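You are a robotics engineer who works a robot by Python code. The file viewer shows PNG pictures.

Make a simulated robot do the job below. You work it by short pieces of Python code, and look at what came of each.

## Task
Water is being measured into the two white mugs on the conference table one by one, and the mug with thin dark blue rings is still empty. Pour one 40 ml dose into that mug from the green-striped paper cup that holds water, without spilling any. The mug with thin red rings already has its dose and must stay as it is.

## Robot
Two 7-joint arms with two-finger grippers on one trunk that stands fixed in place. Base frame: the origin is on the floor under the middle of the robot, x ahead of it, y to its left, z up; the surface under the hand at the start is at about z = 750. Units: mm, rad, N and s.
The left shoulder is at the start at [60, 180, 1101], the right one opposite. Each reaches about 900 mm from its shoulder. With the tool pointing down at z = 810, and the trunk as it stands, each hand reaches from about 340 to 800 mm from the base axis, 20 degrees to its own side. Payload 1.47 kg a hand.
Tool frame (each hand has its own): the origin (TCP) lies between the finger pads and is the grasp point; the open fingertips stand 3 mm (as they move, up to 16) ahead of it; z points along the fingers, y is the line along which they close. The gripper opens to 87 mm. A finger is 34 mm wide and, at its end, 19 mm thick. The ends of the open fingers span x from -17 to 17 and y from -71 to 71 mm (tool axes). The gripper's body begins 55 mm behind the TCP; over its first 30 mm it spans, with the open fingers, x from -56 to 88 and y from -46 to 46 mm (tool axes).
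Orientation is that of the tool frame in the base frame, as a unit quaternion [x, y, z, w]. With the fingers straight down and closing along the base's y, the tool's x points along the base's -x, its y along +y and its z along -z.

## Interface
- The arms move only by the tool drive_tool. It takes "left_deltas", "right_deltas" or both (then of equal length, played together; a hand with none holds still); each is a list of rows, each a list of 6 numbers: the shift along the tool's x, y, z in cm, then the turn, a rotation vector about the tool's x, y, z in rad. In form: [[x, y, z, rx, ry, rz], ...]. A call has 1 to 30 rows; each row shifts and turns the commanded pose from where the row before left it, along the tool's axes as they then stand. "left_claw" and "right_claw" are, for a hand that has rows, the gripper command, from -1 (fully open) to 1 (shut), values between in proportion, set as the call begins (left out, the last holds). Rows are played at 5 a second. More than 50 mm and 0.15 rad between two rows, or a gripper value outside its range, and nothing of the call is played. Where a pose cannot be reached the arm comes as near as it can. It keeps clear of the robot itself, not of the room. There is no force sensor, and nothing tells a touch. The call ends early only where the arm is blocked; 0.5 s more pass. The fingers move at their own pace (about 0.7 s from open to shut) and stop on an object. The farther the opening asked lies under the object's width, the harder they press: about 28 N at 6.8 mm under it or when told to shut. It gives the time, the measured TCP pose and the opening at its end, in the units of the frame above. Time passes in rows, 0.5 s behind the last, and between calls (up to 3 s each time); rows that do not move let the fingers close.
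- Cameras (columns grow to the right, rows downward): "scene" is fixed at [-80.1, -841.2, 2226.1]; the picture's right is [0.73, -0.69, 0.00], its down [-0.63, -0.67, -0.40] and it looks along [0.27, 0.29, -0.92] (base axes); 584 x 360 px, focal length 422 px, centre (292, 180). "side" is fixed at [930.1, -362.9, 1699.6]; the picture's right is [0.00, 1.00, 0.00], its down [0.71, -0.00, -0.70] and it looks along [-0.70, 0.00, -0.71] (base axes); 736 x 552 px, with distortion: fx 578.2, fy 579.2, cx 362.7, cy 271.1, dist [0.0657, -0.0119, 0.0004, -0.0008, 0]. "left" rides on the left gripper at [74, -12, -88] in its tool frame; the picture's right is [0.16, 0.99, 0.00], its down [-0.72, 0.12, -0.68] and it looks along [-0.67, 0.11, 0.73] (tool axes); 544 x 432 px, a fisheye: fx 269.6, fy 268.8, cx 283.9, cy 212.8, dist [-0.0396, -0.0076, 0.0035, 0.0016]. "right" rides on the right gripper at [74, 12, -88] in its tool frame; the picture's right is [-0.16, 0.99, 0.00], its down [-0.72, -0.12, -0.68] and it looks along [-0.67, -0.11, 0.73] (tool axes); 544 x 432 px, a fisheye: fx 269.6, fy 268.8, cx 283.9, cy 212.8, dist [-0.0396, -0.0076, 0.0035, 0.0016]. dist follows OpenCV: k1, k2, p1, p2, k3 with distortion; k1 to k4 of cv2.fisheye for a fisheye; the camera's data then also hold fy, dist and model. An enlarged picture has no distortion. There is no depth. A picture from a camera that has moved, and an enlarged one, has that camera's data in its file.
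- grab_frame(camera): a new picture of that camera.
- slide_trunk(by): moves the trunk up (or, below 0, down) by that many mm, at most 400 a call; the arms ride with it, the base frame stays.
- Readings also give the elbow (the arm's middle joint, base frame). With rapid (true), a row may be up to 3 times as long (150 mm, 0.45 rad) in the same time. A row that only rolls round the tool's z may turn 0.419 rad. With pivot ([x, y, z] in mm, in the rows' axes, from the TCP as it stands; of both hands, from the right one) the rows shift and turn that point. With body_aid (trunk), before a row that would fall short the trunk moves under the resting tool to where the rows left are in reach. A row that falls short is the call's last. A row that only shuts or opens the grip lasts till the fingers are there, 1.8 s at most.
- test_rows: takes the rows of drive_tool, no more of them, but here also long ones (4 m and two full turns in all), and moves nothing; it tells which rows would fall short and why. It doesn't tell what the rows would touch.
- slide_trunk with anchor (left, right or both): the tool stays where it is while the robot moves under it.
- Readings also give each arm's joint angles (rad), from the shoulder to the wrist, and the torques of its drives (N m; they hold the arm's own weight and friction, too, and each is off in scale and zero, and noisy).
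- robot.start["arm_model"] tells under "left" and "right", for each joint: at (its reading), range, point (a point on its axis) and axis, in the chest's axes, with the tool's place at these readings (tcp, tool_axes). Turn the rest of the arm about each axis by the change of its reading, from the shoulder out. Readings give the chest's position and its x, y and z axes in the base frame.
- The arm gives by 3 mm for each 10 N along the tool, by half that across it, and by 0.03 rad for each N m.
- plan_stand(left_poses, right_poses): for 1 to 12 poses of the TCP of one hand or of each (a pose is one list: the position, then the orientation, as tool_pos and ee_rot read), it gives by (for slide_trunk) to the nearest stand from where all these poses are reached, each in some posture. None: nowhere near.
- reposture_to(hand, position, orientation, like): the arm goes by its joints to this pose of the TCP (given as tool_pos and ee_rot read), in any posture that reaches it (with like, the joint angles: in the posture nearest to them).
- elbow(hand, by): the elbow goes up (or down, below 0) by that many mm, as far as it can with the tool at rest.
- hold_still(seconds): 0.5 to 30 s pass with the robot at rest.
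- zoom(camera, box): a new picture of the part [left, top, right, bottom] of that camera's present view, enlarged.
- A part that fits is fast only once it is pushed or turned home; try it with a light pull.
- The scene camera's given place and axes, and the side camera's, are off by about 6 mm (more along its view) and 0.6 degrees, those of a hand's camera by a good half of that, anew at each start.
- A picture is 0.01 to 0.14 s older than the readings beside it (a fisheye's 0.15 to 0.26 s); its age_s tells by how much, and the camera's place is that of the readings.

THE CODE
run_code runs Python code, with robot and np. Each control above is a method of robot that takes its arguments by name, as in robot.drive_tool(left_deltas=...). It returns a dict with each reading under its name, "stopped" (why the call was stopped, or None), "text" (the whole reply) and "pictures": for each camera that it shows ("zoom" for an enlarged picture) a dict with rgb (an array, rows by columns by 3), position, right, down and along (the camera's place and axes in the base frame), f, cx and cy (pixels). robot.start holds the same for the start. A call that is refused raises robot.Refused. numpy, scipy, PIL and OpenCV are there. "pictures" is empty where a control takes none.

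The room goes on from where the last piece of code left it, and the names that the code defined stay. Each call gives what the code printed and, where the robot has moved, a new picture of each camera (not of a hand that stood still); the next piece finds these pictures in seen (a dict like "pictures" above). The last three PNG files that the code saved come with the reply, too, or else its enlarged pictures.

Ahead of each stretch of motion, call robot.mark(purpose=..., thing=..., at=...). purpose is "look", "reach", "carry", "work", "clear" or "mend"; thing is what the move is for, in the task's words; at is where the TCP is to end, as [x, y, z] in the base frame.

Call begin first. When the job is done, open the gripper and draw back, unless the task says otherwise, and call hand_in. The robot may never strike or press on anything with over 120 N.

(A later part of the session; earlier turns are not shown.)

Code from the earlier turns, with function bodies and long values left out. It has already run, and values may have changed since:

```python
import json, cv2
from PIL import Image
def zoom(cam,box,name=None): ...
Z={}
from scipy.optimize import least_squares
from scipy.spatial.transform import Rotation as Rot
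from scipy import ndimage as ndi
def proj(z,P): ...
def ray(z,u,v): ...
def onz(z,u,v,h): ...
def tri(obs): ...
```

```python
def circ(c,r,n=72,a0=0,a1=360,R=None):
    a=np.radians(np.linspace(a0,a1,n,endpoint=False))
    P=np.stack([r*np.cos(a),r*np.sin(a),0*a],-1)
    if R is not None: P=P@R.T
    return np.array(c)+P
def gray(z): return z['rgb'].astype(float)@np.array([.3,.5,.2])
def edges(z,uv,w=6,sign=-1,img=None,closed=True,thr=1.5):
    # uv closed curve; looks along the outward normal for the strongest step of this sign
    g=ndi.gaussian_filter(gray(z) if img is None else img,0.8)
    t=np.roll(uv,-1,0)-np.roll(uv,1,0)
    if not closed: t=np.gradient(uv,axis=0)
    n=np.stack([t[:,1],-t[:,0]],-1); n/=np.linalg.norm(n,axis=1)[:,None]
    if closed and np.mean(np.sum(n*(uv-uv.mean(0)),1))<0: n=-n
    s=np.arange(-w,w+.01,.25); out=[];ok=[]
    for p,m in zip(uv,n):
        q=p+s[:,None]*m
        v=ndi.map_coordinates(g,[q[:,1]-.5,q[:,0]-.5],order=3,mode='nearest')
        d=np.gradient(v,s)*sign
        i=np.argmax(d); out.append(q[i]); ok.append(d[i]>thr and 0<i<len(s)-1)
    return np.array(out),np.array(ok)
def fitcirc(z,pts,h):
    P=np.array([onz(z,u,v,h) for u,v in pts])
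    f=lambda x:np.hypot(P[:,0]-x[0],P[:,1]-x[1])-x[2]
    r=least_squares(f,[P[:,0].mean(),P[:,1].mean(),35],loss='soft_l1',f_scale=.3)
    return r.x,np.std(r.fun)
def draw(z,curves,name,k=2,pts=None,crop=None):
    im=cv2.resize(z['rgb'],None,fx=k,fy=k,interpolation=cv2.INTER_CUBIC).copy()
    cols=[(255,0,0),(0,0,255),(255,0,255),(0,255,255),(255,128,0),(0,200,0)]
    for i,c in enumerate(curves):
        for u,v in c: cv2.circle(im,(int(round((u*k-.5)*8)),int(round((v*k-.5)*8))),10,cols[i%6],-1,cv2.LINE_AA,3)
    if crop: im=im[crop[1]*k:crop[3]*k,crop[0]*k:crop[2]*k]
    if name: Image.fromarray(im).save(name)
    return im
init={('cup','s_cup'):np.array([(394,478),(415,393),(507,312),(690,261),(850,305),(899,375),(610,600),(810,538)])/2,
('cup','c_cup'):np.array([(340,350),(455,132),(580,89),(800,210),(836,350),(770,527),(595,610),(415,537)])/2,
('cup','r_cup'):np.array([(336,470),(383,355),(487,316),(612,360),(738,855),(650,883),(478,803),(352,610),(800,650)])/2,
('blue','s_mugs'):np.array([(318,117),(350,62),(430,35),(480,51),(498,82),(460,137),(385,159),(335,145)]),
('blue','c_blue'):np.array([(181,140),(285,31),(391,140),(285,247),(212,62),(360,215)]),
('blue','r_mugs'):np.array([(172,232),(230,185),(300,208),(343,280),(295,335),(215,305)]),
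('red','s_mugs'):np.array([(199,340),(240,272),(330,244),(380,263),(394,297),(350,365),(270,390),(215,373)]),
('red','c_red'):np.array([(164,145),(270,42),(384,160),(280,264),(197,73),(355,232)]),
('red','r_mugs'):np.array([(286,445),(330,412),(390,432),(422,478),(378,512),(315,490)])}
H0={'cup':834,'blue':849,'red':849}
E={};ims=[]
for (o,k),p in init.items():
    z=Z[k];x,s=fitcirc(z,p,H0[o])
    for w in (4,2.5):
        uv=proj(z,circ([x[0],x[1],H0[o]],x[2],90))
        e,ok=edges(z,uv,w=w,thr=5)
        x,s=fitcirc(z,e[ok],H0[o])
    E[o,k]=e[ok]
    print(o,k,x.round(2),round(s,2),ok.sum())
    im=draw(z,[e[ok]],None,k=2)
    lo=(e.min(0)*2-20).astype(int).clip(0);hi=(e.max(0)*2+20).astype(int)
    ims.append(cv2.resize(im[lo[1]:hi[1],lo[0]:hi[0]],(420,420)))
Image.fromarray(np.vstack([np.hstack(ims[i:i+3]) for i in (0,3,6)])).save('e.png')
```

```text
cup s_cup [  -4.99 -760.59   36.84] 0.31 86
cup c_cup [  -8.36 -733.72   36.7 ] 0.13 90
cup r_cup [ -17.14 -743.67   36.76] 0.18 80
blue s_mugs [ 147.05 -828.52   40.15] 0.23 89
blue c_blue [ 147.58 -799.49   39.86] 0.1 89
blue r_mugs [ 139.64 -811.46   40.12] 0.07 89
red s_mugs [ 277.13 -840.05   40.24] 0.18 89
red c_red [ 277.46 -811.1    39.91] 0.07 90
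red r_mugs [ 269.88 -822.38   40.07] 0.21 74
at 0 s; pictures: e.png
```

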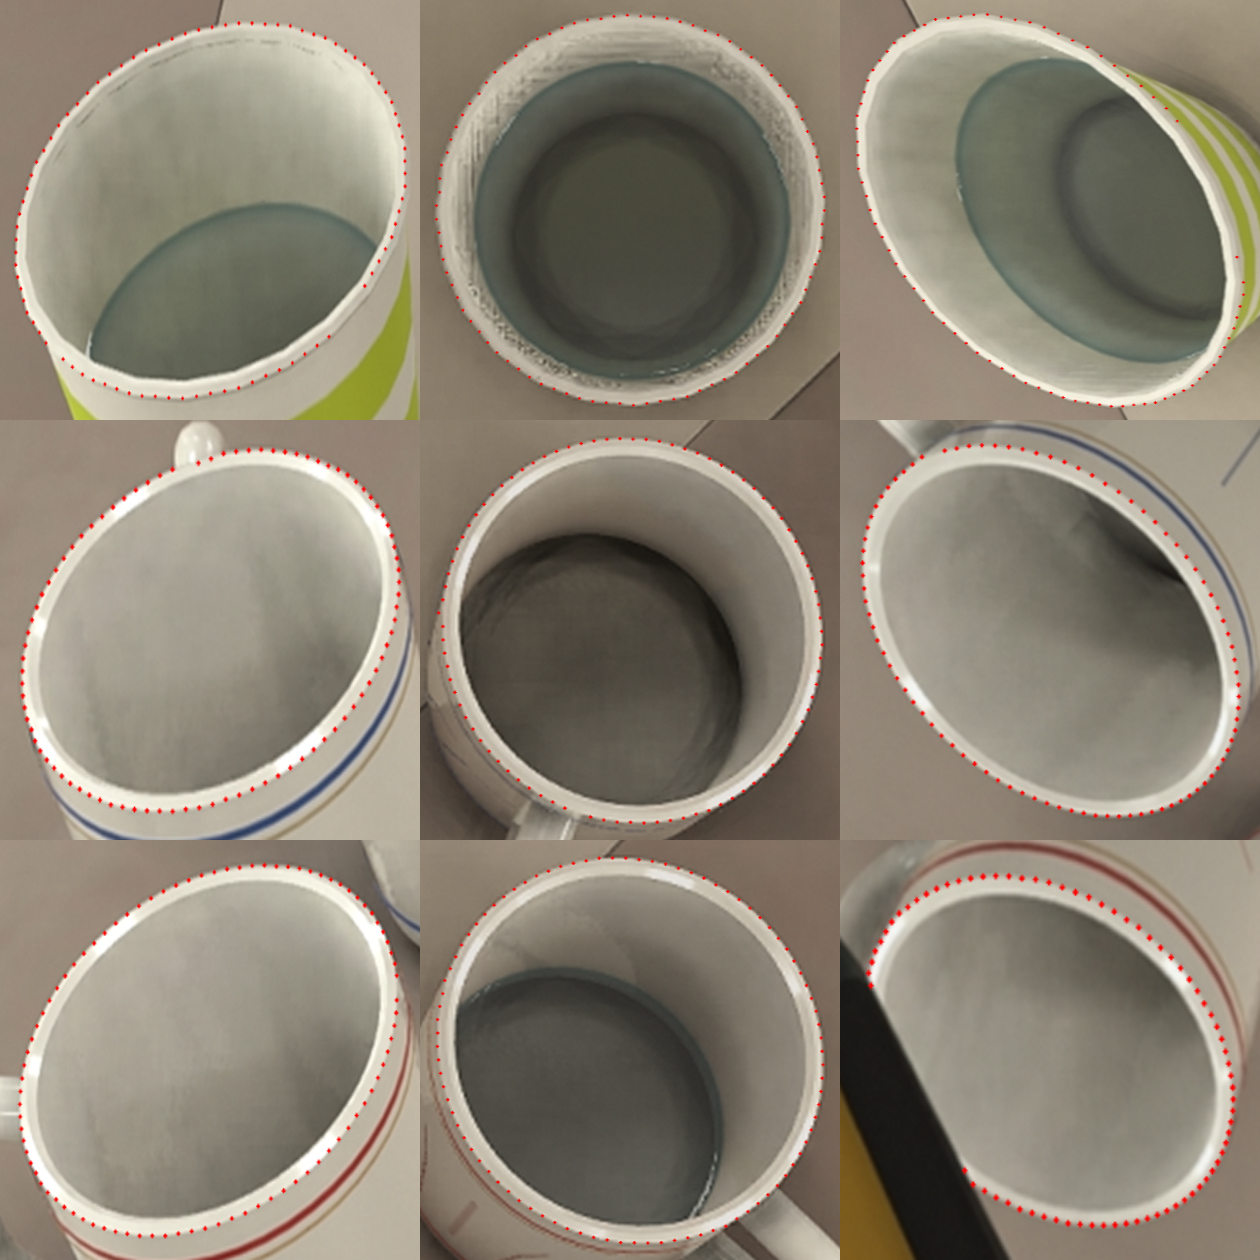

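```python
CAM={'s':'side','c':'scene','r':'right'}
def corr(z,x,Rtool=None):
    # x: shift (mm) and rotation vector (rad), in the camera's own frame for fixed cams = base axes; for the hand: tool axes
    if Rtool is None: Rtool=np.eye(3)
    R=Rot.from_rotvec(Rtool@x[3:6]).as_matrix()
    o=dict(z); o['position']=z['position']+Rtool@x[:3]
    for a in('right','down','along'): o[a]=R@z[a]
    return o
R0=Rot.from_quat([0,1,0,0]).as_matrix()
TR0=np.array(robot.start['right_tool_pos']);TL0=np.array(robot.start['left_tool_pos'])
PT={'TL':[('s_pap',665,233),('c_pap',210.7,67),('r_pap',429.5,290.7)],
'TR':[('s_pap',506.5,498.7),('c_pap',339,35),('r_pap',286.5,473.7)],
'BR':[('s_pap',70,297.7),('c_pap',390,209),('r_pap',33.5,395)],
'BL':[('s_pap',253,62),('r_pap',136,174.5)]}
PH={'L1':[('c_phone',346,93),('r_phone',310.5,379.5)],'L2':[('c_phone',370,110),('r_phone',268,385)]}
# screws: (view,u,v,hand,sx(base),sy(base))
SC=[('s_lgrip',277.5,160,TL0,-1,-1),('s_lgrip',304.5,226,TL0,1,-1),('c_lgrip',261.5,174.3,TL0,-1,-1),('c_lgrip',290.5,153,TL0,1,-1),
('s_grip',478,161.5,TR0,-1,1),('s_grip',469,198,TR0,1,1),('c_grip',249,178,TR0,-1,-1),('c_grip',298,132.5,TR0,1,-1)]
def cams(x): return {'s':x[0:6],'c':x[6:12],'r':x[12:18]}
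def view(k,C): return corr(Z[k],C[k[0]],R0 if k[0]=='r' else None)
def onzv(z,pts,h):
    d=z['along']+np.outer((pts[:,0]-z['cx'])/z['f'],z['right'])+np.outer((pts[:,1]-z['cy'])/z['f'],z['down'])
    return z['position']+d*((h-z['position'][2])/d[:,2])[:,None]
def res(x,verbose=False):
    C=cams(x);r=[]
    for k,(sp,sr) in {'s':(5,.5),'c':(5,.5),'r':(2.8,.3)}.items():
        r+=list(C[k][:3]/sp)+list(C[k][3:]/np.radians(sr))
    zt=x[18]; r.append((zt-750)/3)
    i=19
    for n,obs in PT.items():
        P=np.array([x[i],x[i+1],zt+.5]);i+=2
        for k,u,v in obs:
            e=(proj(view(k,C),P)[0]-[u,v]); r+=list(e/.8)
            if verbose: print(n,k,e.round(2))
    for n,obs in PH.items():
        P=np.array([x[i],x[i+1],zt+9.5]);i+=2
        for k,u,v in obs:
            e=(proj(view(k,C),P)[0]-[u,v]); r+=list(e/2.5)
            if verbose: print(n,k,e.round(2))
    a,b,c=x[i:i+3];i+=3
    for k,u,v,T,sx,sy in SC:
        e=(proj(view(k,C),T+[sx*a,sy*b,c])[0]-[u,v]); r+=list(e/3)
        if verbose: print('screw',k,e.round(2))
    cup=x[i:i+4];i+=4
    blue=np.r_[x[i:i+2],x[i+4:i+6]];red=np.r_[x[i+2:i+4],x[i+4:i+6]]
    O={'cup':cup,'blue':blue,'red':red}
    for (o,k),pts in E.items():
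        P=onzv(view(k,C),pts,O[o][2]); e=np.hypot(P[:,0]-O[o][0],P[:,1]-O[o][1])-O[o][3]
        r+=list(e/.8)
        if verbose: print(o,k,e.mean().round(2),e.std().round(2))
    return np.array(r)
x0=np.zeros(18).tolist()+[750]
for n,obs in list(PT.items())+list(PH.items()):
    k,u,v=obs[0]; x0+=list(onz(Z[k],u,v,750)[:2])
x0+=[10,45,70, -12,-745,834,36.8, 143,-812,273,-823,849,40]
sol=least_squares(res,np.array(x0),loss='soft_l1',f_scale=2,x_scale='jac')
res(sol.x,True)
X=sol.x;C=cams(X)
cov=np.linalg.inv(sol.jac.T@sol.jac);sd=np.sqrt(np.diag(cov))
for k in C: print(k,C[k][:3].round(1),np.degrees(C[k][3:]).round(2))
print('zt',X[18],sd[18]);print(X[19:].round(1));print(sd[19:].round(1))
pp=X[19:27].reshape(4,2);print([np.linalg.norm(pp[i]-pp[(i+1)%4]).round(1) for i in range(4)])
```

```text
TL s_pap [-0.1   0.01]
TL c_pap [-0.49  0.53]
TL r_pap [0.22 0.46]
TR s_pap [0.15 0.02]
TR c_pap [-0.4  -0.03]
TR r_pap [-0.46  0.09]
BR s_pap [-0.02 -0.01]
BR c_pap [ 0.62 -0.26]
BR r_pap [ 0.12 -0.45]
BL s_pap [-0.25 -0.12]
BL r_pap [0.32 0.09]
L1 c_phone [ 0.65 -0.97]
L1 r_phone [-0.22 -1.29]
L2 c_phone [ 0.71 -0.09]
L2 r_phone [ 0.27 -0.67]
screw s_lgrip [-0.56  0.19]
screw s_lgrip [-0.28  0.48]
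screw c_lgrip [ 0.07 -1.54]
screw c_lgrip [ 0.06 -1.  ]
screw s_grip [-0.2   0.37]
screw s_grip [-0.47 -0.33]
screw c_grip [-0.63  0.5 ]
screw c_grip [-0.14  0.9 ]
cup s_cup -0.01 0.38
cup c_cup -0.04 0.13
cup r_cup 0.05 0.19
blue s_mugs -0.02 0.16
blue c_blue -0.03 0.12
blue r_mugs 0.02 0.11
red s_mugs 0.02 0.11
red c_red 0.01 0.09
red r_mugs 0.01 0.23
s [-2.5  0.5 -5.6] [ 0.29  0.33 -0.53]
c [ -5.8 -10.5   5.4] [-0.12  0.11 -0.24]
r [-1.6 -2.5 -0.3] [-0.04 -0.09  0.38]
zt 749.7548978858932 2.008005188881315
[ 228.1 -294.9  358.7 -364.3  259.8 -549.9  129.4 -480.4  655.9 -486.1
  657.2 -501.9    9.3   37.5   72.   -16.1 -746.9  831.8   36.9  139.8
 -813.8  269.7 -826.   850.4   40. ]
[1.  0.8 0.9 0.8 1.  0.8 1.1 0.8 1.7 1.3 1.7 1.3 0.4 0.7 2.  1.2 0.9 2.
 0.1 1.1 0.8 1.1 0.8 2.  0.1]
[np.float64(147.8), np.float64(210.3), np.float64(147.8), np.float64(210.1)]
at 0 s; pictures: none, as the robot has not moved
```

```python
V={k:view(k,C) for k in Z}
cup=X[34:38].copy(); blue=np.r_[X[38:40],X[42:44]]; red=np.r_[X[40:42],X[42:44]]; ZT=X[18]
print(cup,blue,red)
def inside_rim(z,P,c,rin):
    # is P seen through the rim circle
    d=P-z['position'];t=(c[2]-z['position'][2])/d[:,2];Q=z['position']+d*t[:,None]
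    return np.hypot(Q[:,0]-c[0],Q[:,1]-c[1])<rin
def fit_level(keys,c,h,r,rin,sign=1,ws=(8,4,2.5),thr=2,imgf=None,free=False):
    cx,cy=c[:2]
    for w in ws:
        D={}
        for k in keys:
            z=V[k];P=circ([cx,cy,h],r,120)
            e,ok=edges(z,proj(z,P),w=w,sign=sign,thr=thr,img=None if imgf is None else imgf(z))
            ok&=inside_rim(z,P,c,rin); D[k]=e[ok]
        def f(x):
            o=[]
            for k,p in D.items():
                Q=onzv(V[k],p,x[0]);o+=list(np.hypot(Q[:,0]-c[0]-x[2],Q[:,1]-c[1]-x[3])-x[1])
            return np.r_[o,x[2:]*(1 if free else 100)]
        s=least_squares(f,[h,r,0,0],loss='soft_l1',f_scale=.2);h,r=s.x[:2]
    print('h,r',s.x.round(2),'rms',np.std(s.fun).round(2),{k:len(p) for k,p in D.items()})
    return h,r,D
ks=['s_cup','c_cup','r_cup']
hw,rw,Dw=fit_level(ks,cup,803,30.5,33.5)
for k in ks: fit_level([k],cup,hw,rw,33.5,ws=(3,))
hf,rf,Df=fit_level(ks[1:],cup,757,24.5,33.5,thr=.8,ws=(6,4,3))
ims=[]
for k in ks:
    z=V[k]
    im=draw(z,[Dw[k],Df.get(k,[]),proj(z,circ([cup[0],cup[1],ZT],26,60))],None,k=3)
    e=np.vstack([proj(z,circ(cup[:3],40)),proj(z,circ([cup[0],cup[1],ZT],30))])
    lo=(e.min(0)*3).astype(int).clip(0);hi=(e.max(0)*3).astype(int)
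    Image.fromarray(im[lo[1]:hi[1],lo[0]:hi[0]]).save('w_'+k+'.png')
```

```text
[ -16.14371182 -746.93644717  831.83257797   36.93060708] [ 139.79509133 -813.84698923  850.44576994   39.98682259] [ 269.74975236 -825.95192156  850.44576994   39.98682259]
h,r [804.35  30.79  -0.     0.  ] rms 0.2 {'s_cup': 43, 'c_cup': 117, 'r_cup': 67}
h,r [804.37  30.7   -0.     0.  ] rms 0.19 {'s_cup': 44}
h,r [805.56  30.75  -0.     0.  ] rms 0.23 {'c_cup': 116}
h,r [804.72  30.73   0.    -0.  ] rms 0.1 {'r_cup': 67}
h,r [768.91  24.68  -0.    -0.  ] rms 0.29 {'c_cup': 117, 'r_cup': 49}
at 0 s; pictures: w_s_cup.png, w_c_cup.png, w_r_cup.png
```

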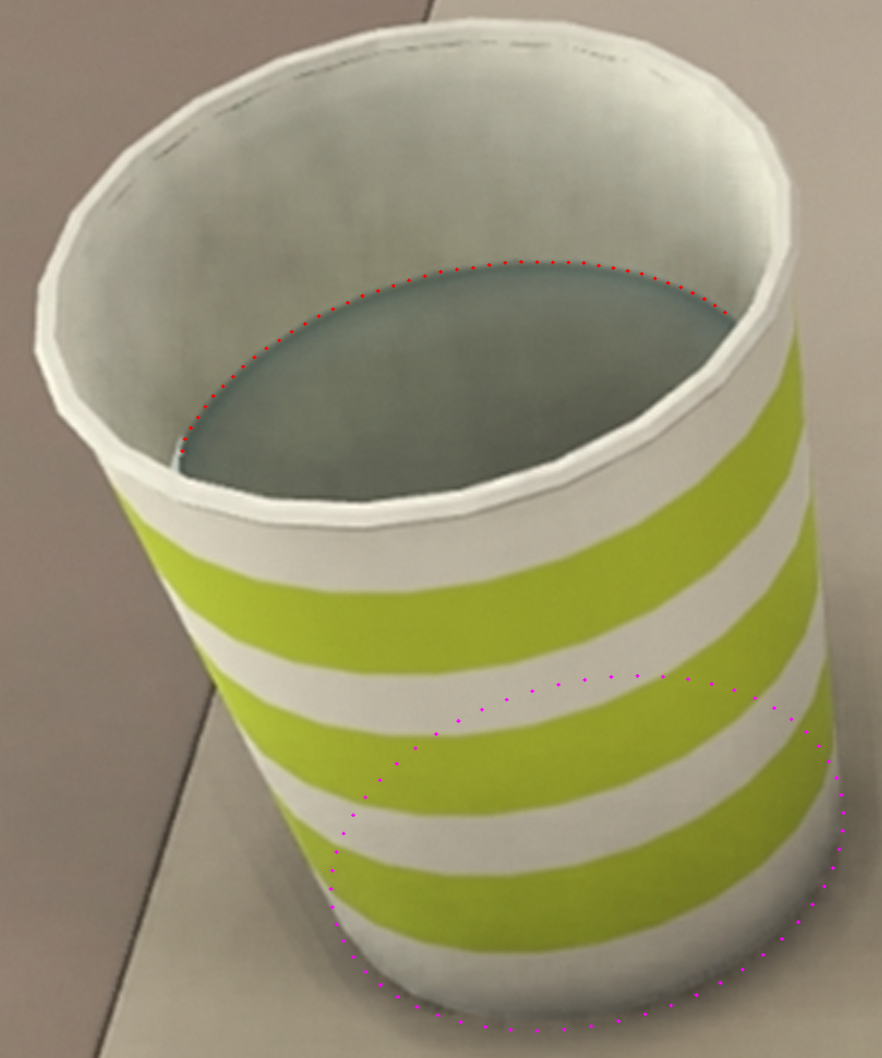

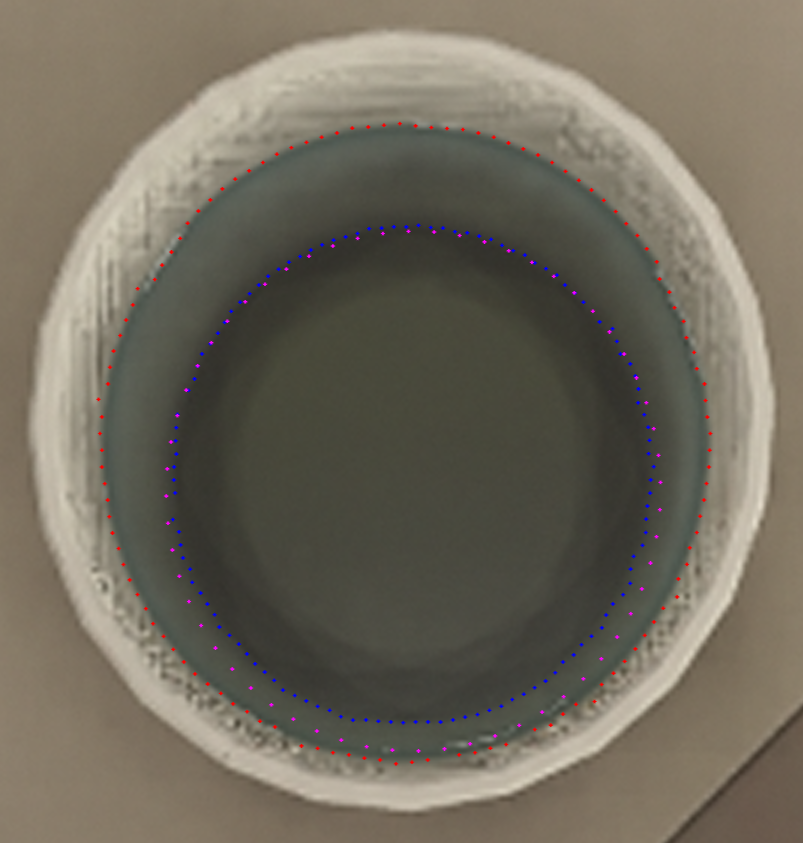

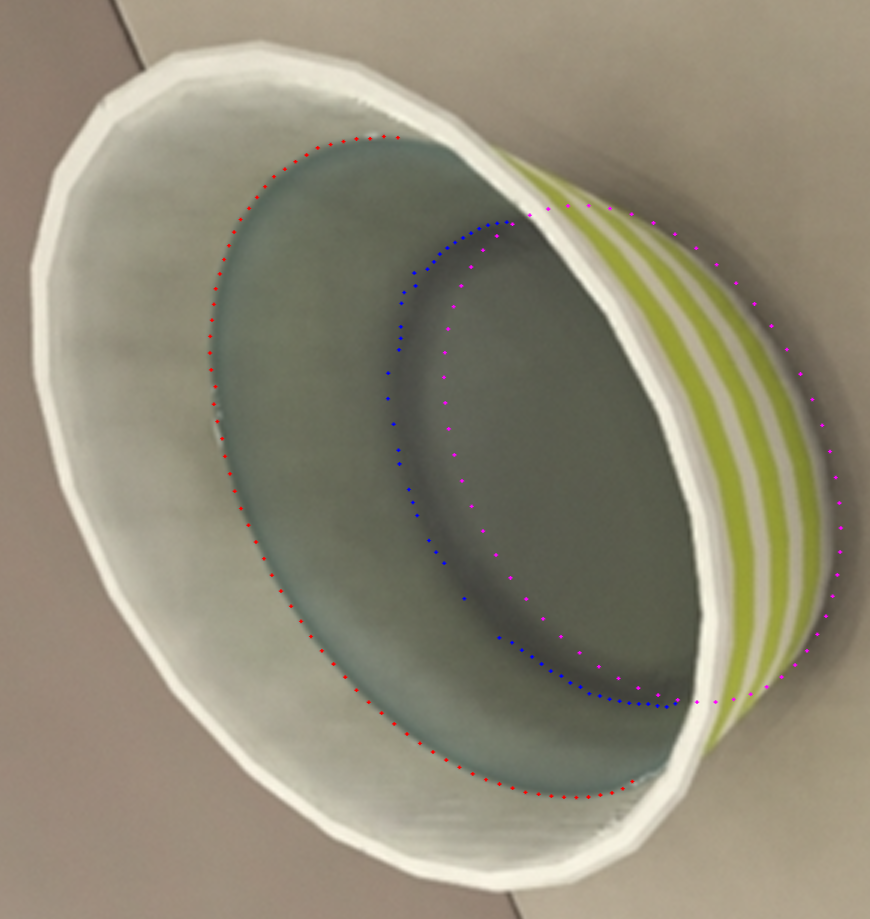

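```python
def onx(z,u,v,x):
    d=ray(z,u,v); return z['position']+d*(x-z['position'][0])/d[0]
z=V['s_grip']
for n,(u,v,xx) in {'pad+ base':(413,278,14),'pad+ tip':(578,437,14),'pad- base':(253,303,14),'pad- tip':(163,437,14),'tip+':(597,451,12),'tip-':(145,452,12),'outer+':(632,397,17),'outer-':(86,397,17),'outer+ base':(488,240,20),'box low L':(247,301,56),'box low R':(364,301,56),'box top L':(224,188,56),'box top R':(345,188,56)}.items():
    print(n,(onx(z,u,v,TR0[0]+xx)-TR0).round(1))
# outer wall from the stripes' silhouettes
z=V['s_cup']
def tang(z,u,v,c):
    d=ray(z,u,v);o=z['position'];t=((c[:2]-o[:2])@d[:2])/(d[:2]@d[:2]);P=o+t*d
    return np.hypot(*(P[:2]-c[:2])).round(2),P[2].round(1)
g=z['rgb'].astype(float); ye=(g[...,0]+g[...,1])/2-g[...,2]
for v in (298,304,312,350,356,362,402,410):
    row=ye[v,200:480]; i=np.where(row>60)[0]
    if len(i): print('L',v,tang(z,200+i[0],v+.5,cup))
for v in (250,258,300,310,318,355,365,375):
    row=ye[v,200:480]; i=np.where(row>60)[0]
    if len(i): print('R',v,tang(z,200+i[-1]+1,v+.5,cup))
# inner rim
for k in ks:
    e,ok=edges(V[k],proj(V[k],circ([cup[0],cup[1],832.6],34.5,120)),w=3,sign=1,thr=3)
    Q=onzv(V[k],e[ok],832.6);print(k,np.median(np.hypot(Q[:,0]-cup[0],Q[:,1]-cup[1])).round(2),ok.sum())
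for k,c in (('c_blue',blue),('c_red',red)):
    e,ok=edges(V[k],proj(V[k],circ([c[0],c[1],851],36.5,120)),w=3,sign=1,thr=3)
    Q=onzv(V[k],e[ok],851);print(k,np.median(np.hypot(Q[:,0]-c[0],Q[:,1]-c[1])).round(2),ok.sum())
hb,rb,Db=fit_level(['c_blue'],blue,757,35.5,35.5)
hr,rr,Dr=fit_level(['c_red'],red,767,36,35.5)
a=draw(V['c_blue'],[Db['c_blue']],None,k=3,crop=(160,20,410,270));b=draw(V['c_red'],[Dr['c_red']],None,k=3,crop=(140,30,390,280))
Image.fromarray(np.hstack([a,b])).save('m.png')
def vol(theta,level_pt=None,ztop=832.7,zf=756,r_at=lambda z:30.75+.125*(z-804.5),head=0):
    zz=np.linspace(zf,ztop,800);r=r_at(zz);R=r_at(ztop);t=np.radians(theta)
    # water where z*cos - x*sin <= ztop*cos - R*sin + head
    x0=((zz-ztop)*np.cos(t)+R*np.sin(t)-head)/np.sin(t)
    u=np.clip(x0/r,-1,1);A=r*r*(np.arccos(u)-u*np.sqrt(1-u*u))
    return np.trapezoid(A,zz)/1000
zz=np.linspace(756,804.5,500);V0=np.trapezoid(np.pi*(30.75+.125*(zz-804.5))**2,zz)/1000
print('V0',V0)
for th in range(38,62,2): print(th,round(V0-vol(th),1),round(V0-vol(th,head=1),1))
```

```text
pad+ base [14.  20.2 50.8]
pad+ tip [14.  58.3  0.6]
pad- base [ 14.  -23.9  43.3]
pad- tip [ 14.  -56.6   1. ]
tip+ [12.  62.7 -5.4]
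tip- [ 12.  -63.2  -5.3]
outer+ [17.  75.2 15.4]
outer- [ 17.  -74.   15.9]
outer+ base [20.  43.1 65.8]
box low L [ 56.  -13.2  69.6]
box low R [56.  16.7 69.5]
box top L [ 56.  -12.9 101.7]
box top R [ 56.   17.2 101.7]
L 298 (np.float64(33.06), np.float64(810.0))
L 304 (np.float64(32.77), np.float64(807.4))
L 312 (np.float64(32.39), np.float64(803.9))
L 350 (np.float64(30.26), np.float64(787.0))
L 356 (np.float64(29.96), np.float64(784.4))
L 362 (np.float64(29.66), np.float64(781.7))
L 402 (np.float64(27.37), np.float64(763.5))
L 410 (np.float64(26.97), np.float64(759.8))
R 250 (np.float64(32.88), np.float64(806.0))
R 258 (np.float64(32.55), np.float64(802.8))
R 300 (np.float64(30.46), np.float64(785.8))
R 310 (np.float64(29.97), np.float64(781.7))
R 318 (np.float64(29.34), np.float64(778.4))
R 355 (np.float64(27.58), np.float64(763.0))
R 365 (np.float64(26.79), np.float64(758.9))
R 375 (np.float64(25.99), np.float64(754.8))
s_cup 34.72 102
c_cup 34.63 86
r_cup 34.81 115
c_blue 36.38 120
c_red 36.42 120
h,r [753.73  33.97  -0.     0.  ] rms 0.13 {'c_blue': 60}
h,r [767.69  33.91  -0.     0.  ] rms 0.06 {'c_red': 53}
V0 117.53486548980122
38 -7.8 -11.7
40 -2.4 -6.3
42 3.3 -0.7
44 9.2 5.1
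46 15.3 11.2
48 21.8 17.5
50 28.6 24.2
52 35.7 31.3
54 43.2 38.8
56 50.7 46.3
58 58.1 53.8
60 65.2 61.0
at 0 s; pictures: m.png
```

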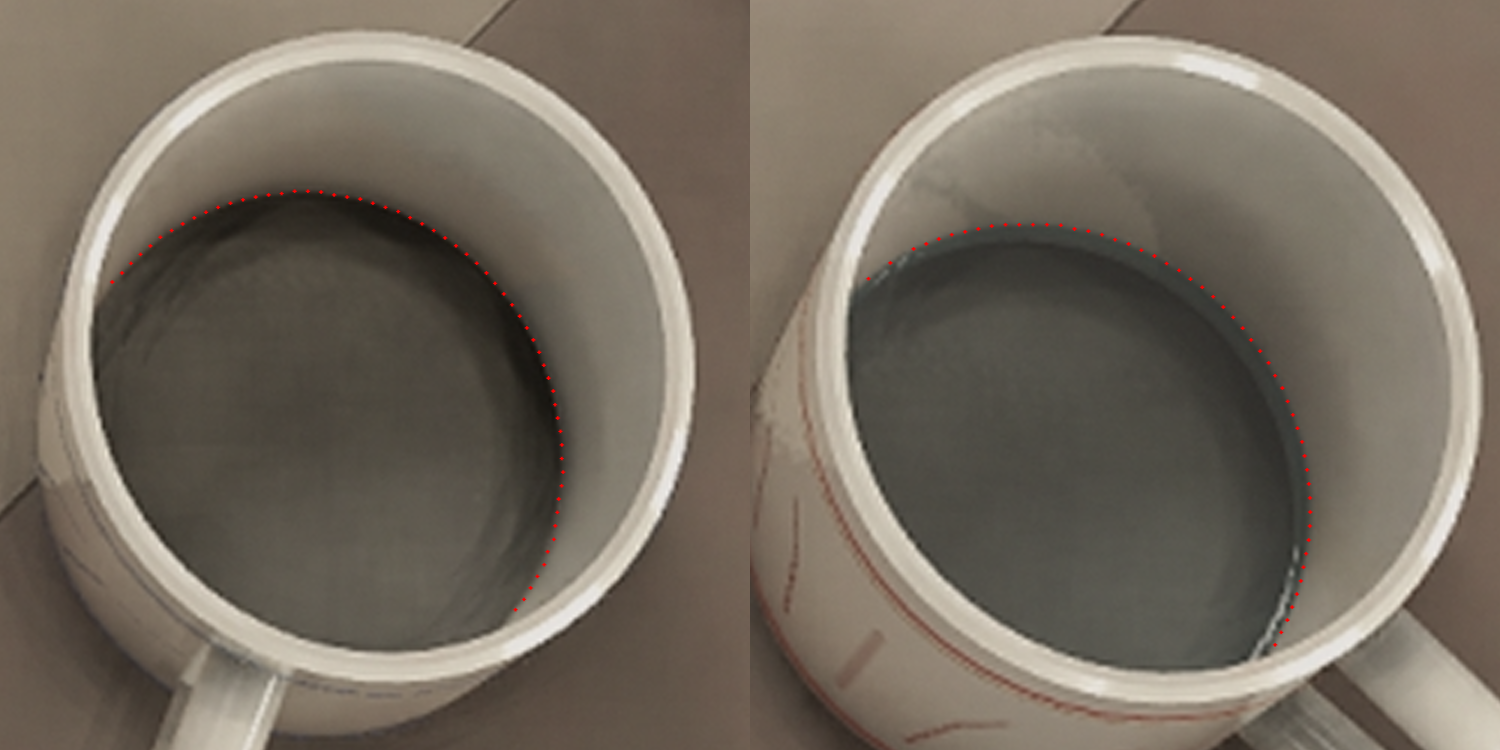

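```python
AM=robot.start['arm_model']['right'];q0=np.array(AM['at']);RNG=np.array(AM['range'])
PTS=np.array(AM['point']);AX=np.array(AM['axis']);AX/=np.linalg.norm(AX,axis=1)[:,None]
CH=np.array(robot.start['chest position'])
RT=np.array(AM['tool_axes']).T
def fk(q,ch=None):
    R=np.eye(3);t=np.zeros(3);J=[]
    for i in range(7):
        J.append(R@PTS[i]+t)
        Ri=Rot.from_rotvec(AX[i]*(q[i]-q0[i])).as_matrix()
        t=R@(PTS[i]-Ri@PTS[i])+t;R=R@Ri
    ch=CH if ch is None else ch
    return R@np.array(AM['tcp'])+t+ch,R@RT,np.array(J)+ch
def toolR(az,p):
    az,p=np.radians([az,p])
    zt=np.array([np.cos(az)*np.cos(p),np.sin(az)*np.cos(p),-np.sin(p)])
    xt=np.array([np.cos(az)*np.sin(p),np.sin(az)*np.sin(p),np.cos(p)])
    return np.stack([xt,np.cross(zt,xt),zt],1)
def ik(P,R,qs,w=.5):
    def f(q):
        p,r,_=fk(q)
        return np.r_[(p-P),200*Rot.from_matrix(r@R.T).as_rotvec(),w*(q-qs)]
    s=least_squares(f,np.clip(qs,RNG[:,0]+.02,RNG[:,1]-.02),bounds=(RNG[:,0]+.01,RNG[:,1]-.01))
    return s.x,np.linalg.norm(s.fun[:6])
for az in (-150,-135,-120,-105,-90,-60,-45):
    R=toolR(az,20);P=np.array([cup[0],cup[1],793])-8*np.array([np.cos(np.radians(az)),np.sin(np.radians(az)),0])
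    for qs in ([1.3,.3,0,1.7,2,1,0],[1.3,.3,0,1.7,-2,1,0],[1.3,.3,0,1.7,0,-1,-2.6]):
        q,e=ik(P,R,np.array(qs,float))
        if e<2: print(az,q.round(2),fk(q)[2][3].round())
```

```text
-150 [ 0.66  1.51 -1.34  1.62  2.85 -0.28  2.17] [ 326. -419. 1026.]
-150 [ 1.36  0.92 -0.07  1.62 -1.82  1.15 -0.27] [ 123. -532. 1174.]
-135 [ 0.6   1.71 -1.49  1.78  2.85  0.1   2.26] [ 336. -381.  969.]
-135 [ 1.36  0.89 -0.13  1.78 -2.16  1.1  -0.09] [ 121. -530. 1186.]
-135 [ 0.95  1.04 -0.7   1.78  1.13 -0.76 -2.99] [ 232. -498. 1155.]
-120 [ 0.63  2.05 -1.72  1.89  2.85  0.48  2.5 ] [ 303. -331.  872.]
-120 [ 1.41  0.87 -0.15  1.89 -2.54  1.14  0.06] [ 103. -531. 1192.]
-120 [ 1.29  0.89 -0.31  1.89  0.63 -1.08 -2.99] [ 134. -527. 1187.]
-105 [ 1.12  0.99 -0.64  1.95 -2.85  1.12  0.51] [ 179. -520. 1160.]
-105 [ 1.43  0.88 -0.25  1.95  0.24 -1.2  -2.94] [  94. -533. 1190.]
-90 [ 2.24  0.99  0.62  1.95  2.85  1.14 -0.41] [-122. -488. 1172.]
-90 [ 0.79  1.99 -1.61  1.95 -2.85  1.13  1.78] [ 269. -376.  873.]
-90 [ 1.52  0.89 -0.28  1.95 -0.13 -1.27 -2.89] [  67. -535. 1186.]
-60 [ 1.86  0.91 -0.08  1.77  2.26  1.27  0.22] [ -32. -524. 1182.]
-60 [ 1.66  0.94 -0.36  1.77 -0.78 -1.4  -2.79] [  20. -537. 1167.]
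-45 [ 1.89  0.95 -0.12  1.61  1.95  1.33  0.33] [ -43. -524. 1167.]
-45 [ 2.24  0.99  0.38  1.61 -1.44 -1.02 -2.89] [-130. -484. 1171.]
-45 [ 1.68  1.   -0.42  1.61 -1.03 -1.5  -2.72] [   9. -538. 1148.]
at 0 s; pictures: none, as the robot has not moved
```

```python
def dirv(az): return np.array([np.cos(np.radians(az)),np.sin(np.radians(az)),0])
AZ=-132;PG=20
RG=toolR(AZ,PG);PGR=np.array([cup[0],cup[1],792.])-8*dirv(AZ)
lip_w=np.array([cup[0],cup[1],832.7])+35.5*dirv(AZ)
lip_t=RG.T@(lip_w-PGR);print('lip in tool',lip_t)
qg,e=ik(PGR,RG,np.array([1.36,.89,-.13,1.78,-2.16,1.1,-.09]));print(qg.round(2))
for azp in (-120,-132,-145,-160):
    q=qg.copy();print('az',azp)
    for th in (0,20,35,45,50,56):
        R=toolR(azp,PG+th);L=np.array([blue[0],blue[1],876+max(0,40-th)*1.5])-10*dirv(azp)
        q,e=ik(L-R@lip_t,R,q);print('  ',th,q.round(2),round(e,1),(L-R@lip_t).round())
def rows_from(poses,start):
    p,R=start;rows=[]
    for p2,R2 in poses:
        rows.append(np.r_[R.T@(p2-p)/10,Rot.from_matrix(R.T@R2).as_rotvec()].tolist());p,R=p2,R2
    a=np.array(rows);print('rows',len(a),'max mm',(np.linalg.norm(a[:,:3],axis=1).max()*10).round(1),'max rad',np.linalg.norm(a[:,3:],axis=1).max().round(3))
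    return rows
def slerp(Ra,Rb,s): return Ra@Rot.from_rotvec(s*Rot.from_matrix(Ra.T@Rb).as_rotvec()).as_matrix()
def ease(n,a=.25):
    t=(np.arange(n)+.5)/n;v=np.minimum(1,np.minimum(t,1-t)/a);return np.cumsum(v)/v.sum()
def bez(P,s):
    P=[np.array(p,float) for p in P]
    while len(P)>1: P=[(1-s)*a+s*b for a,b in zip(P[:-1],P[1:])]
    return P[0]
CMD=(TR0.copy(),R0.copy())
PRE=PGR-80*RG[:,2]
path=[(bez([TR0,PRE-70*RG[:,2]+[0,0,30],PRE],s),slerp(R0,RG,s)) for s in ease(14)]
rows=rows_from(path,CMD)
q=q0.copy()
for p,R in path:
    q,e=ik(p,R,q);print(p.round(),q.round(2))
print(robot.test_rows(right_deltas=rows+[[0,0,4,0,0,0]]*2)['text'])
```

```text
lip in tool [ 5.31233659e+01 -4.17209148e-14  2.69564092e+01]
[ 1.36  0.88 -0.14  1.8  -2.23  1.11 -0.05]
az -120
   0 [ 1.13  0.68 -0.04  1.8  -2.1   1.13 -0.37] 0.0 [ 167. -768.  895.]
   20 [ 1.22  0.59  0.04  1.79 -1.87  0.8  -0.62] 0.0 [ 172. -758.  883.]
   35 [ 1.35  0.56  0.17  1.73 -1.52  0.62 -1.01] 0.0 [ 174. -754.  875.]
   45 [ 1.51  0.56  0.33  1.66 -1.2   0.62 -1.37] 0.0 [ 175. -754.  878.]
   50 [ 1.59  0.57  0.43  1.61 -1.05  0.66 -1.54] 0.0 [ 174. -754.  883.]
   56 [ 1.67  0.59  0.53  1.55 -0.9   0.73 -1.73] 0.0 [ 174. -755.  889.]
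az -132
   0 [ 1.14  0.74  0.04  1.63 -1.85  1.24 -0.51] 0.0 [ 176. -774.  895.]
   20 [ 1.25  0.66  0.16  1.63 -1.63  0.97 -0.72] 0.0 [ 183. -766.  883.]
   35 [ 1.39  0.63  0.29  1.59 -1.38  0.83 -0.99] 0.0 [ 186. -763.  875.]
   45 [ 1.51  0.63  0.42  1.54 -1.17  0.8  -1.24] 0.0 [ 186. -762.  878.]
   50 [ 1.58  0.63  0.49  1.51 -1.06  0.81 -1.37] 0.0 [ 186. -762.  883.]
   56 [ 1.65  0.64  0.57  1.46 -0.93  0.84 -1.51] 0.0 [ 185. -763.  889.]
az -145
   0 [ 1.17  0.84  0.13  1.39 -1.66  1.4  -0.64] 0.0 [ 184. -783.  895.]
   20 [ 1.29  0.76  0.28  1.42 -1.47  1.18 -0.78] 0.0 [ 193. -777.  883.]
   35 [ 1.41  0.72  0.4   1.41 -1.29  1.04 -0.95] 0.0 [ 196. -774.  875.]
   45 [ 1.52  0.71  0.5   1.39 -1.14  0.99 -1.11] 0.0 [ 197. -774.  878.]
   50 [ 1.57  0.71  0.56  1.37 -1.06  0.98 -1.2 ] 0.0 [ 196. -774.  883.]
   56 [ 1.64  0.71  0.63  1.34 -0.96  0.98 -1.31] 0.0 [ 196. -775.  889.]
az -160
   0 [ 1.2   0.99  0.23  1.04 -1.53  1.62 -0.78] 0.0 [ 190. -796.  895.]
   20 [ 1.3   0.9   0.39  1.11 -1.37  1.43 -0.82] 0.0 [ 201. -792.  883.]
   35 [ 1.42  0.86  0.51  1.15 -1.24  1.29 -0.9 ] 0.0 [ 205. -790.  875.]
   45 [ 1.51  0.83  0.6   1.17 -1.13  1.21 -0.98] 0.0 [ 205. -790.  878.]
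   50 [ 1.56  0.82  0.65  1.17 -1.07  1.18 -1.03] 0.0 [ 205. -790.  883.]
   56 [ 1.63  0.81  0.71  1.17 -0.99  1.15 -1.1 ] 0.0 [ 204. -791.  889.]
rows 14 max mm 43.7 max rad 0.137
[  69. -584. 1126.] [ 1.33 -0.2  -0.17  1.94 -0.08  1.04 -1.48]
[  70. -588. 1105.] [ 1.33 -0.17 -0.15  1.97 -0.14  0.97 -1.45]
[  71. -596. 1073.] [ 1.33 -0.12 -0.12  2.02 -0.27  0.85 -1.38]
[  72. -606. 1030.] [ 1.31 -0.03 -0.09  2.07 -0.49  0.72 -1.21]
[  72. -616.  991.] [ 1.27  0.06 -0.09  2.11 -0.77  0.64 -0.97]
[  71. -625.  956.] [ 1.22  0.17 -0.12  2.13 -1.09  0.61 -0.7 ]
[  69. -635.  925.] [ 1.17  0.28 -0.16  2.13 -1.38  0.64 -0.45]
[  65. -645.  897.] [ 1.14  0.39 -0.18  2.13 -1.61  0.7  -0.26]
[  61. -654.  873.] [ 1.12  0.5  -0.2   2.11 -1.78  0.79 -0.12]
[  56. -664.  852.] [ 1.11  0.6  -0.23  2.08 -1.91  0.89 -0.03]
[  49. -673.  836.] [ 1.1   0.7  -0.26  2.05 -2.01  0.99  0.02]
[  44. -680.  826.] [ 1.09  0.77 -0.28  2.03 -2.06  1.07  0.05]
[  41. -684.  821.] [ 1.09  0.81 -0.3   2.01 -2.09  1.11  0.06]
[  40. -685.  819.] [ 1.09  0.82 -0.3   2.   -2.1   1.12  0.06]
every row is in reach
at 0 s; pictures: scene, side
```

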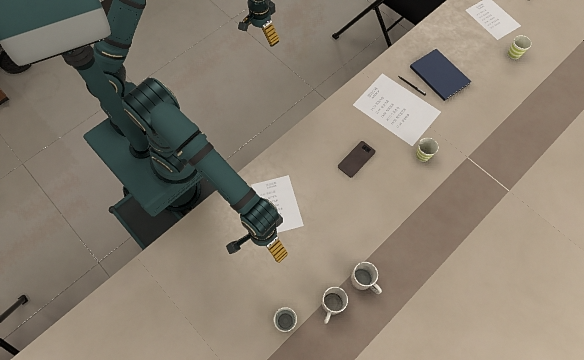

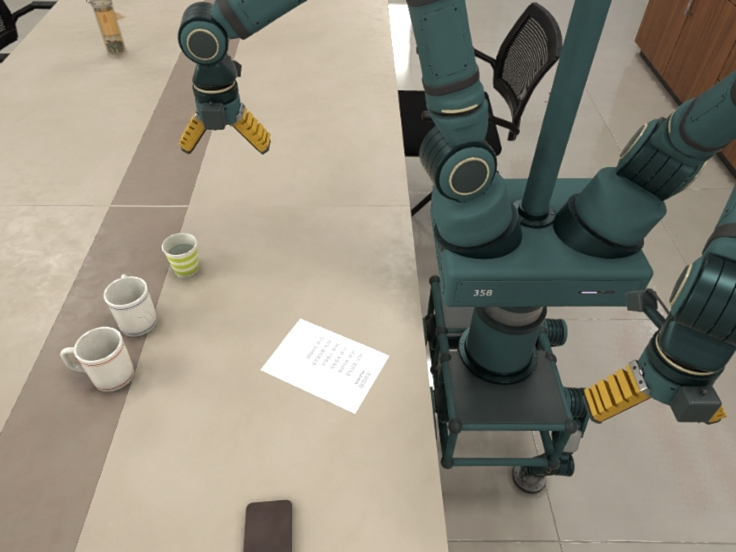

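```python
AZ=-126
RG=toolR(AZ,PG);PGR=np.array([cup[0],cup[1],792.])-8*dirv(AZ)
PRE=PGR-75*RG[:,2]
path=[(bez([TR0,PRE-70*RG[:,2]+[0,0,30],PRE],s),slerp(R0,RG,s)) for s in ease(14)]
rows=rows_from(path,CMD)
def meas(r): return np.array(r['right_tool_pos']),Rot.from_quat(r['right_ee_rot']).as_matrix()
def report(r):
    p,R=meas(r)
    print('t',r['time'],'stopped',r['stopped'],'grip',r['right_grip_width'],'chest',r['chest position'])
    print('pos',p,'err',(p-CMD[0]).round(1),'rot err deg (tool)',np.degrees(Rot.from_matrix(CMD[1].T@R).as_rotvec()).round(2))
    print('q',r['right_joint angles'],'tau',r['right_joint torques'],'elbow',r['right_elbow'])
robot.mark(purpose='reach',thing='green-striped paper cup that holds water',at=PGR.round(1).tolist())
r=robot.drive_tool(right_deltas=rows,right_claw=-1)
CMD=path[-1];report(r);LAST=r
```

```text
rows 14 max mm 43.8 max rad 0.142
t 3.3 stopped None grip 87.0 chest [30.3, 0.4, 1100.4]
pos [  29.7 -683.4  818.7] err [-0.3  0.   1. ] rot err deg (tool) [ 0.14 -0.14  0.28]
q [1.176, 0.806, -0.253, 2.065, -2.293, 1.183, 0.119] tau [-0.38, -23.92, -2.22, -1.69, -0.08, 1.35, 0.0] elbow [162.4, -512.4, 1220.2]
at 3 s; pictures: scene, right, side
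```

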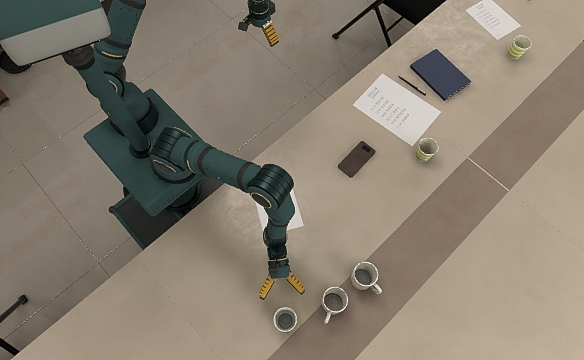

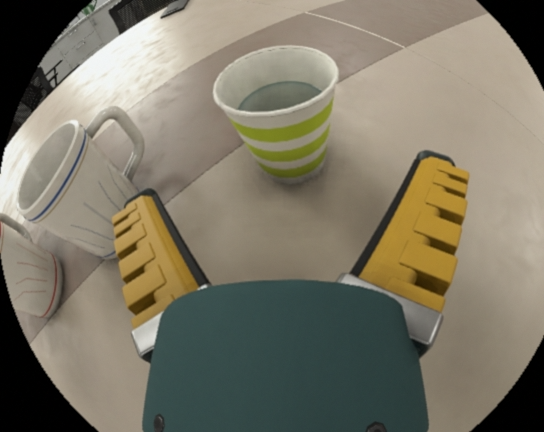

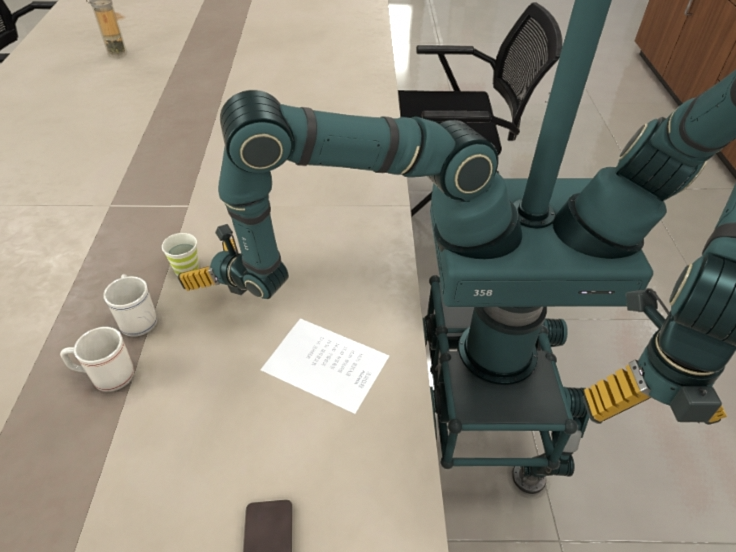

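```python
def hview(box,r,name=None):
    z=zoom('right',box,name); return z,corr(z,C['r'],meas(r)[1])
Z['r2_cup'],V['r2_cup']=hview([195,30,360,195],r)
Z['r2_mug'],V['r2_mug']=hview([10,95,160,265],r)
Z['c2']=zoom('scene',[245,255,345,340]);V['c2']=corr(Z['c2'],C['c'])
Z['s2']=zoom('side',[150,215,300,315]);V['s2']=corr(Z['s2'],C['s'])
POSE={'r2':meas(r)}
rin=lambda z:30.75+.125*(z-804.5)
rout=lambda z:32.5+.125*(z-804.5)
z=V['r2_cup']
draw(z,[proj(z,circ(cup[:3],cup[3],60)),proj(z,circ([cup[0],cup[1],804.5],30.75,60)),proj(z,circ([cup[0],cup[1],ZT],rout(ZT),60))],'a.png')
z=V['r2_mug'];a=draw(z,[proj(z,circ(blue[:3],blue[3],60))],'b.png',k=1)
z=V['c2'];p,R=meas(r)
pad=lambda s:[p+R@[14,s*(22+35.5*t),-47+46.2*t] for t in np.linspace(0,1,10)]
draw(z,[proj(z,np.array(pad(1)+pad(-1))),proj(z,np.array([p+R[:,2]*t for t in range(-60,120,10)])),proj(z,circ(cup[:3],cup[3],40))],'c.png')
```

```text
at 3 s; pictures: a.png, b.png, c.png
```

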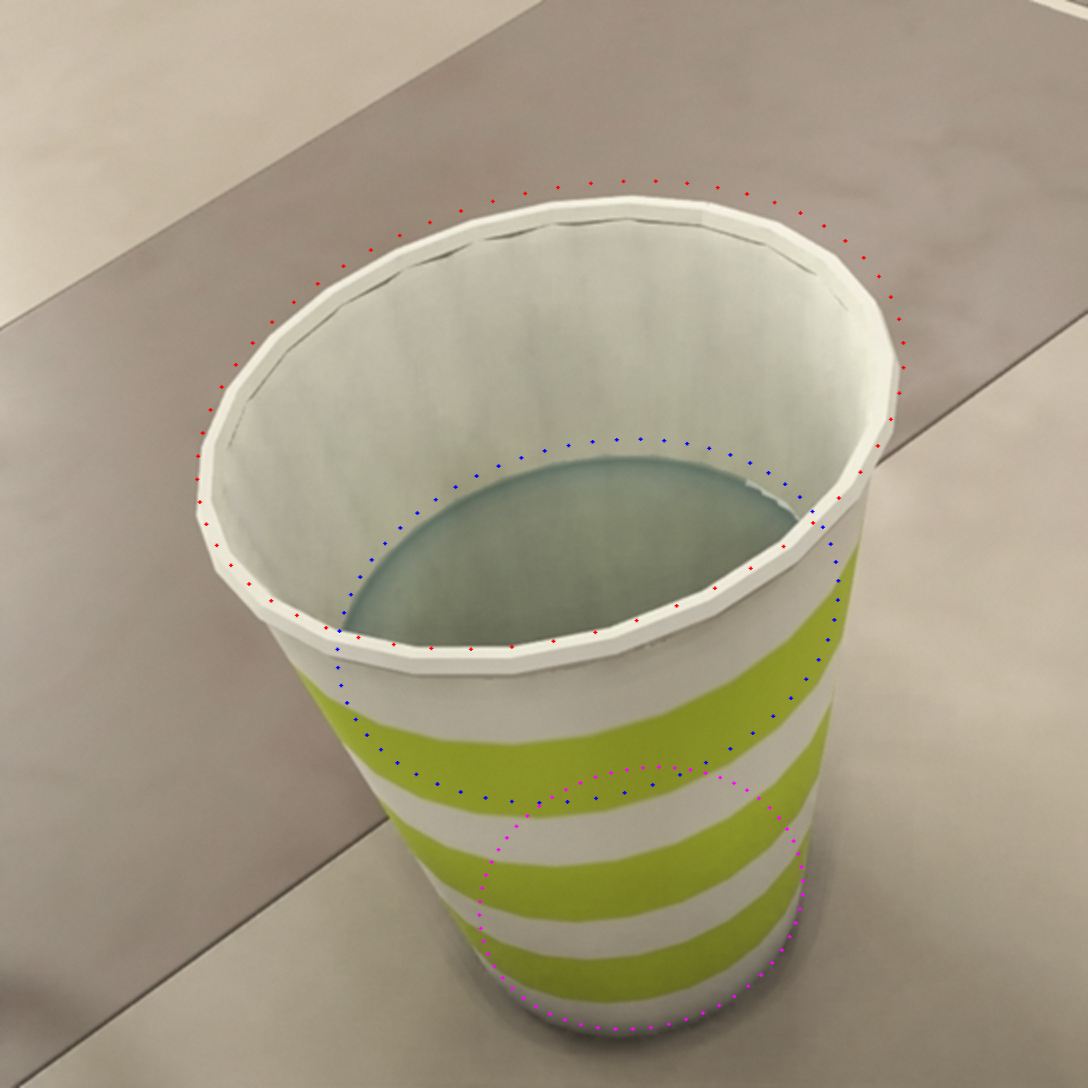

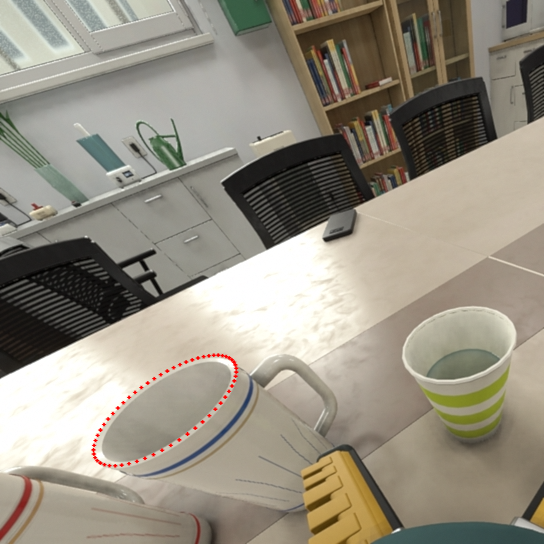

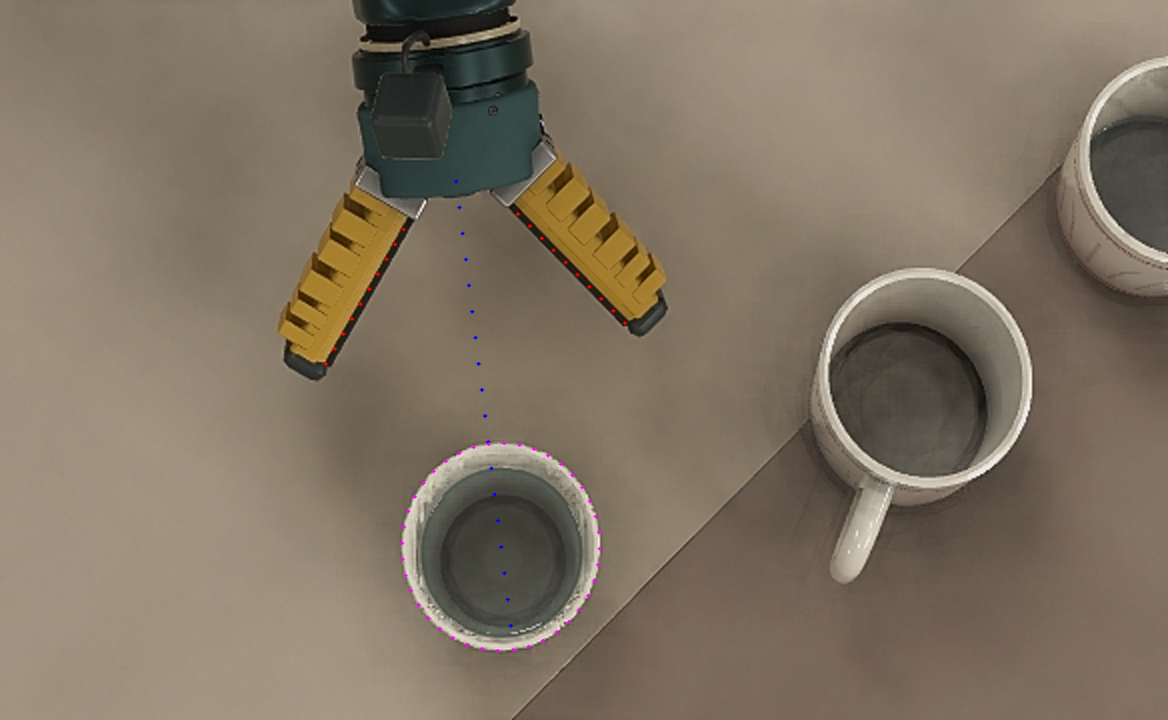

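```python
z=V['r2_cup']
x=np.array([cup[0],cup[1],36.9]);hh=830
for w in (7,4,3):
    e,ok=edges(z,proj(z,circ([x[0],x[1],hh],x[2],120)),w=w,thr=4)
    x,s=fitcirc(z,e[ok],hh)
print(x,s)
# keep only the far half of the outer edge (top edge of the rim) and the inner edge on the near half
a=np.radians(np.linspace(0,360,120,endpoint=False));far=np.cos(a-np.radians(AZ))>0.1
E2o=e[ok&far]
e2,ok2=edges(z,proj(z,circ([x[0],x[1],hh+.5],34.7,120)),w=5,sign=1,thr=4)
E2i=e2[ok2&(np.cos(a-np.radians(AZ))<-.2)]
P=circ([cup[0],cup[1],802],30.75,120)
e3,ok3=edges(z,proj(z,P),w=5,sign=1,thr=4);E2w=e3[ok3&inside_rim(z,P,[cup[0],cup[1],830.5],33.5)]
draw(z,[E2o,E2i,E2w],'a.png')
z=V['r2_mug'];e4,ok4=edges(z,proj(z,circ(blue[:3]-[0,0,1.5],40,90)),w=3,thr=4)
# finger screws in the side view give one more tie
def res2(x,verbose=False):
    r=list(res(x[:44]));Cc=cams(x);z=corr(Z['r2_cup'],Cc['r']+np.r_[x[46:52]],POSE['r2'][1]);c=x[34:38]
    r+=list(x[46:49]/.7)+list(x[49:52]/np.radians(.15))
    for pts,h,rr in((E2o,c[2]+.8,c[3]-.3),(E2i,c[2]+.8,34.7),(E2w,x[44],x[45])):
        Q=onzv(z,pts,h);e=np.hypot(Q[:,0]-c[0],Q[:,1]-c[1])-rr;r+=list(e/.8)
        if verbose:print(e.mean().round(2),e.std().round(2))
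    for k,pts in Dw.items():
        Q=onzv(view(k,Cc),pts,x[44]);e=np.hypot(Q[:,0]-c[0],Q[:,1]-c[1])-x[45];r+=list(e/.8)
        if verbose:print(k,e.mean().round(2),e.std().round(2))
    return np.array(r)
sol2=least_squares(res2,np.r_[X,804.5,30.75,np.zeros(6)],loss='soft_l1',f_scale=2,x_scale='jac')
X2=sol2.x;res2(X2,True);C2=cams(X2)
for k in C2: print(k,C2[k][:3].round(1),np.degrees(C2[k][3:]).round(2))
print(X2[18].round(2),X2[34:].round(3))
```

```text
[ -15.44788422 -747.20971337   37.60681085] 0.3090677543407469
-0.05 0.11
0.03 0.12
0.03 0.16
s_cup -0.09 0.14
c_cup 0.0 0.22
r_cup 0.02 0.1
s [-2.   1.1 -7. ] [ 0.28  0.35 -0.49]
c [-6.  -9.5  5. ] [-0.19  0.1  -0.21]
r [-1.4 -2.6  1.2] [-0.01 -0.12  0.35]
748.14 [-1.61440e+01 -7.47342e+02  8.30203e+02  3.69490e+01  1.39964e+02
 -8.14219e+02  2.70045e+02 -8.26260e+02  8.48892e+02  4.00210e+01
  8.02845e+02  3.07750e+01  3.96000e-01  3.92000e-01 -2.50000e-01
 -1.00000e-03 -1.00000e-03 -1.00000e-03]
at 3 s; pictures: a.png
```

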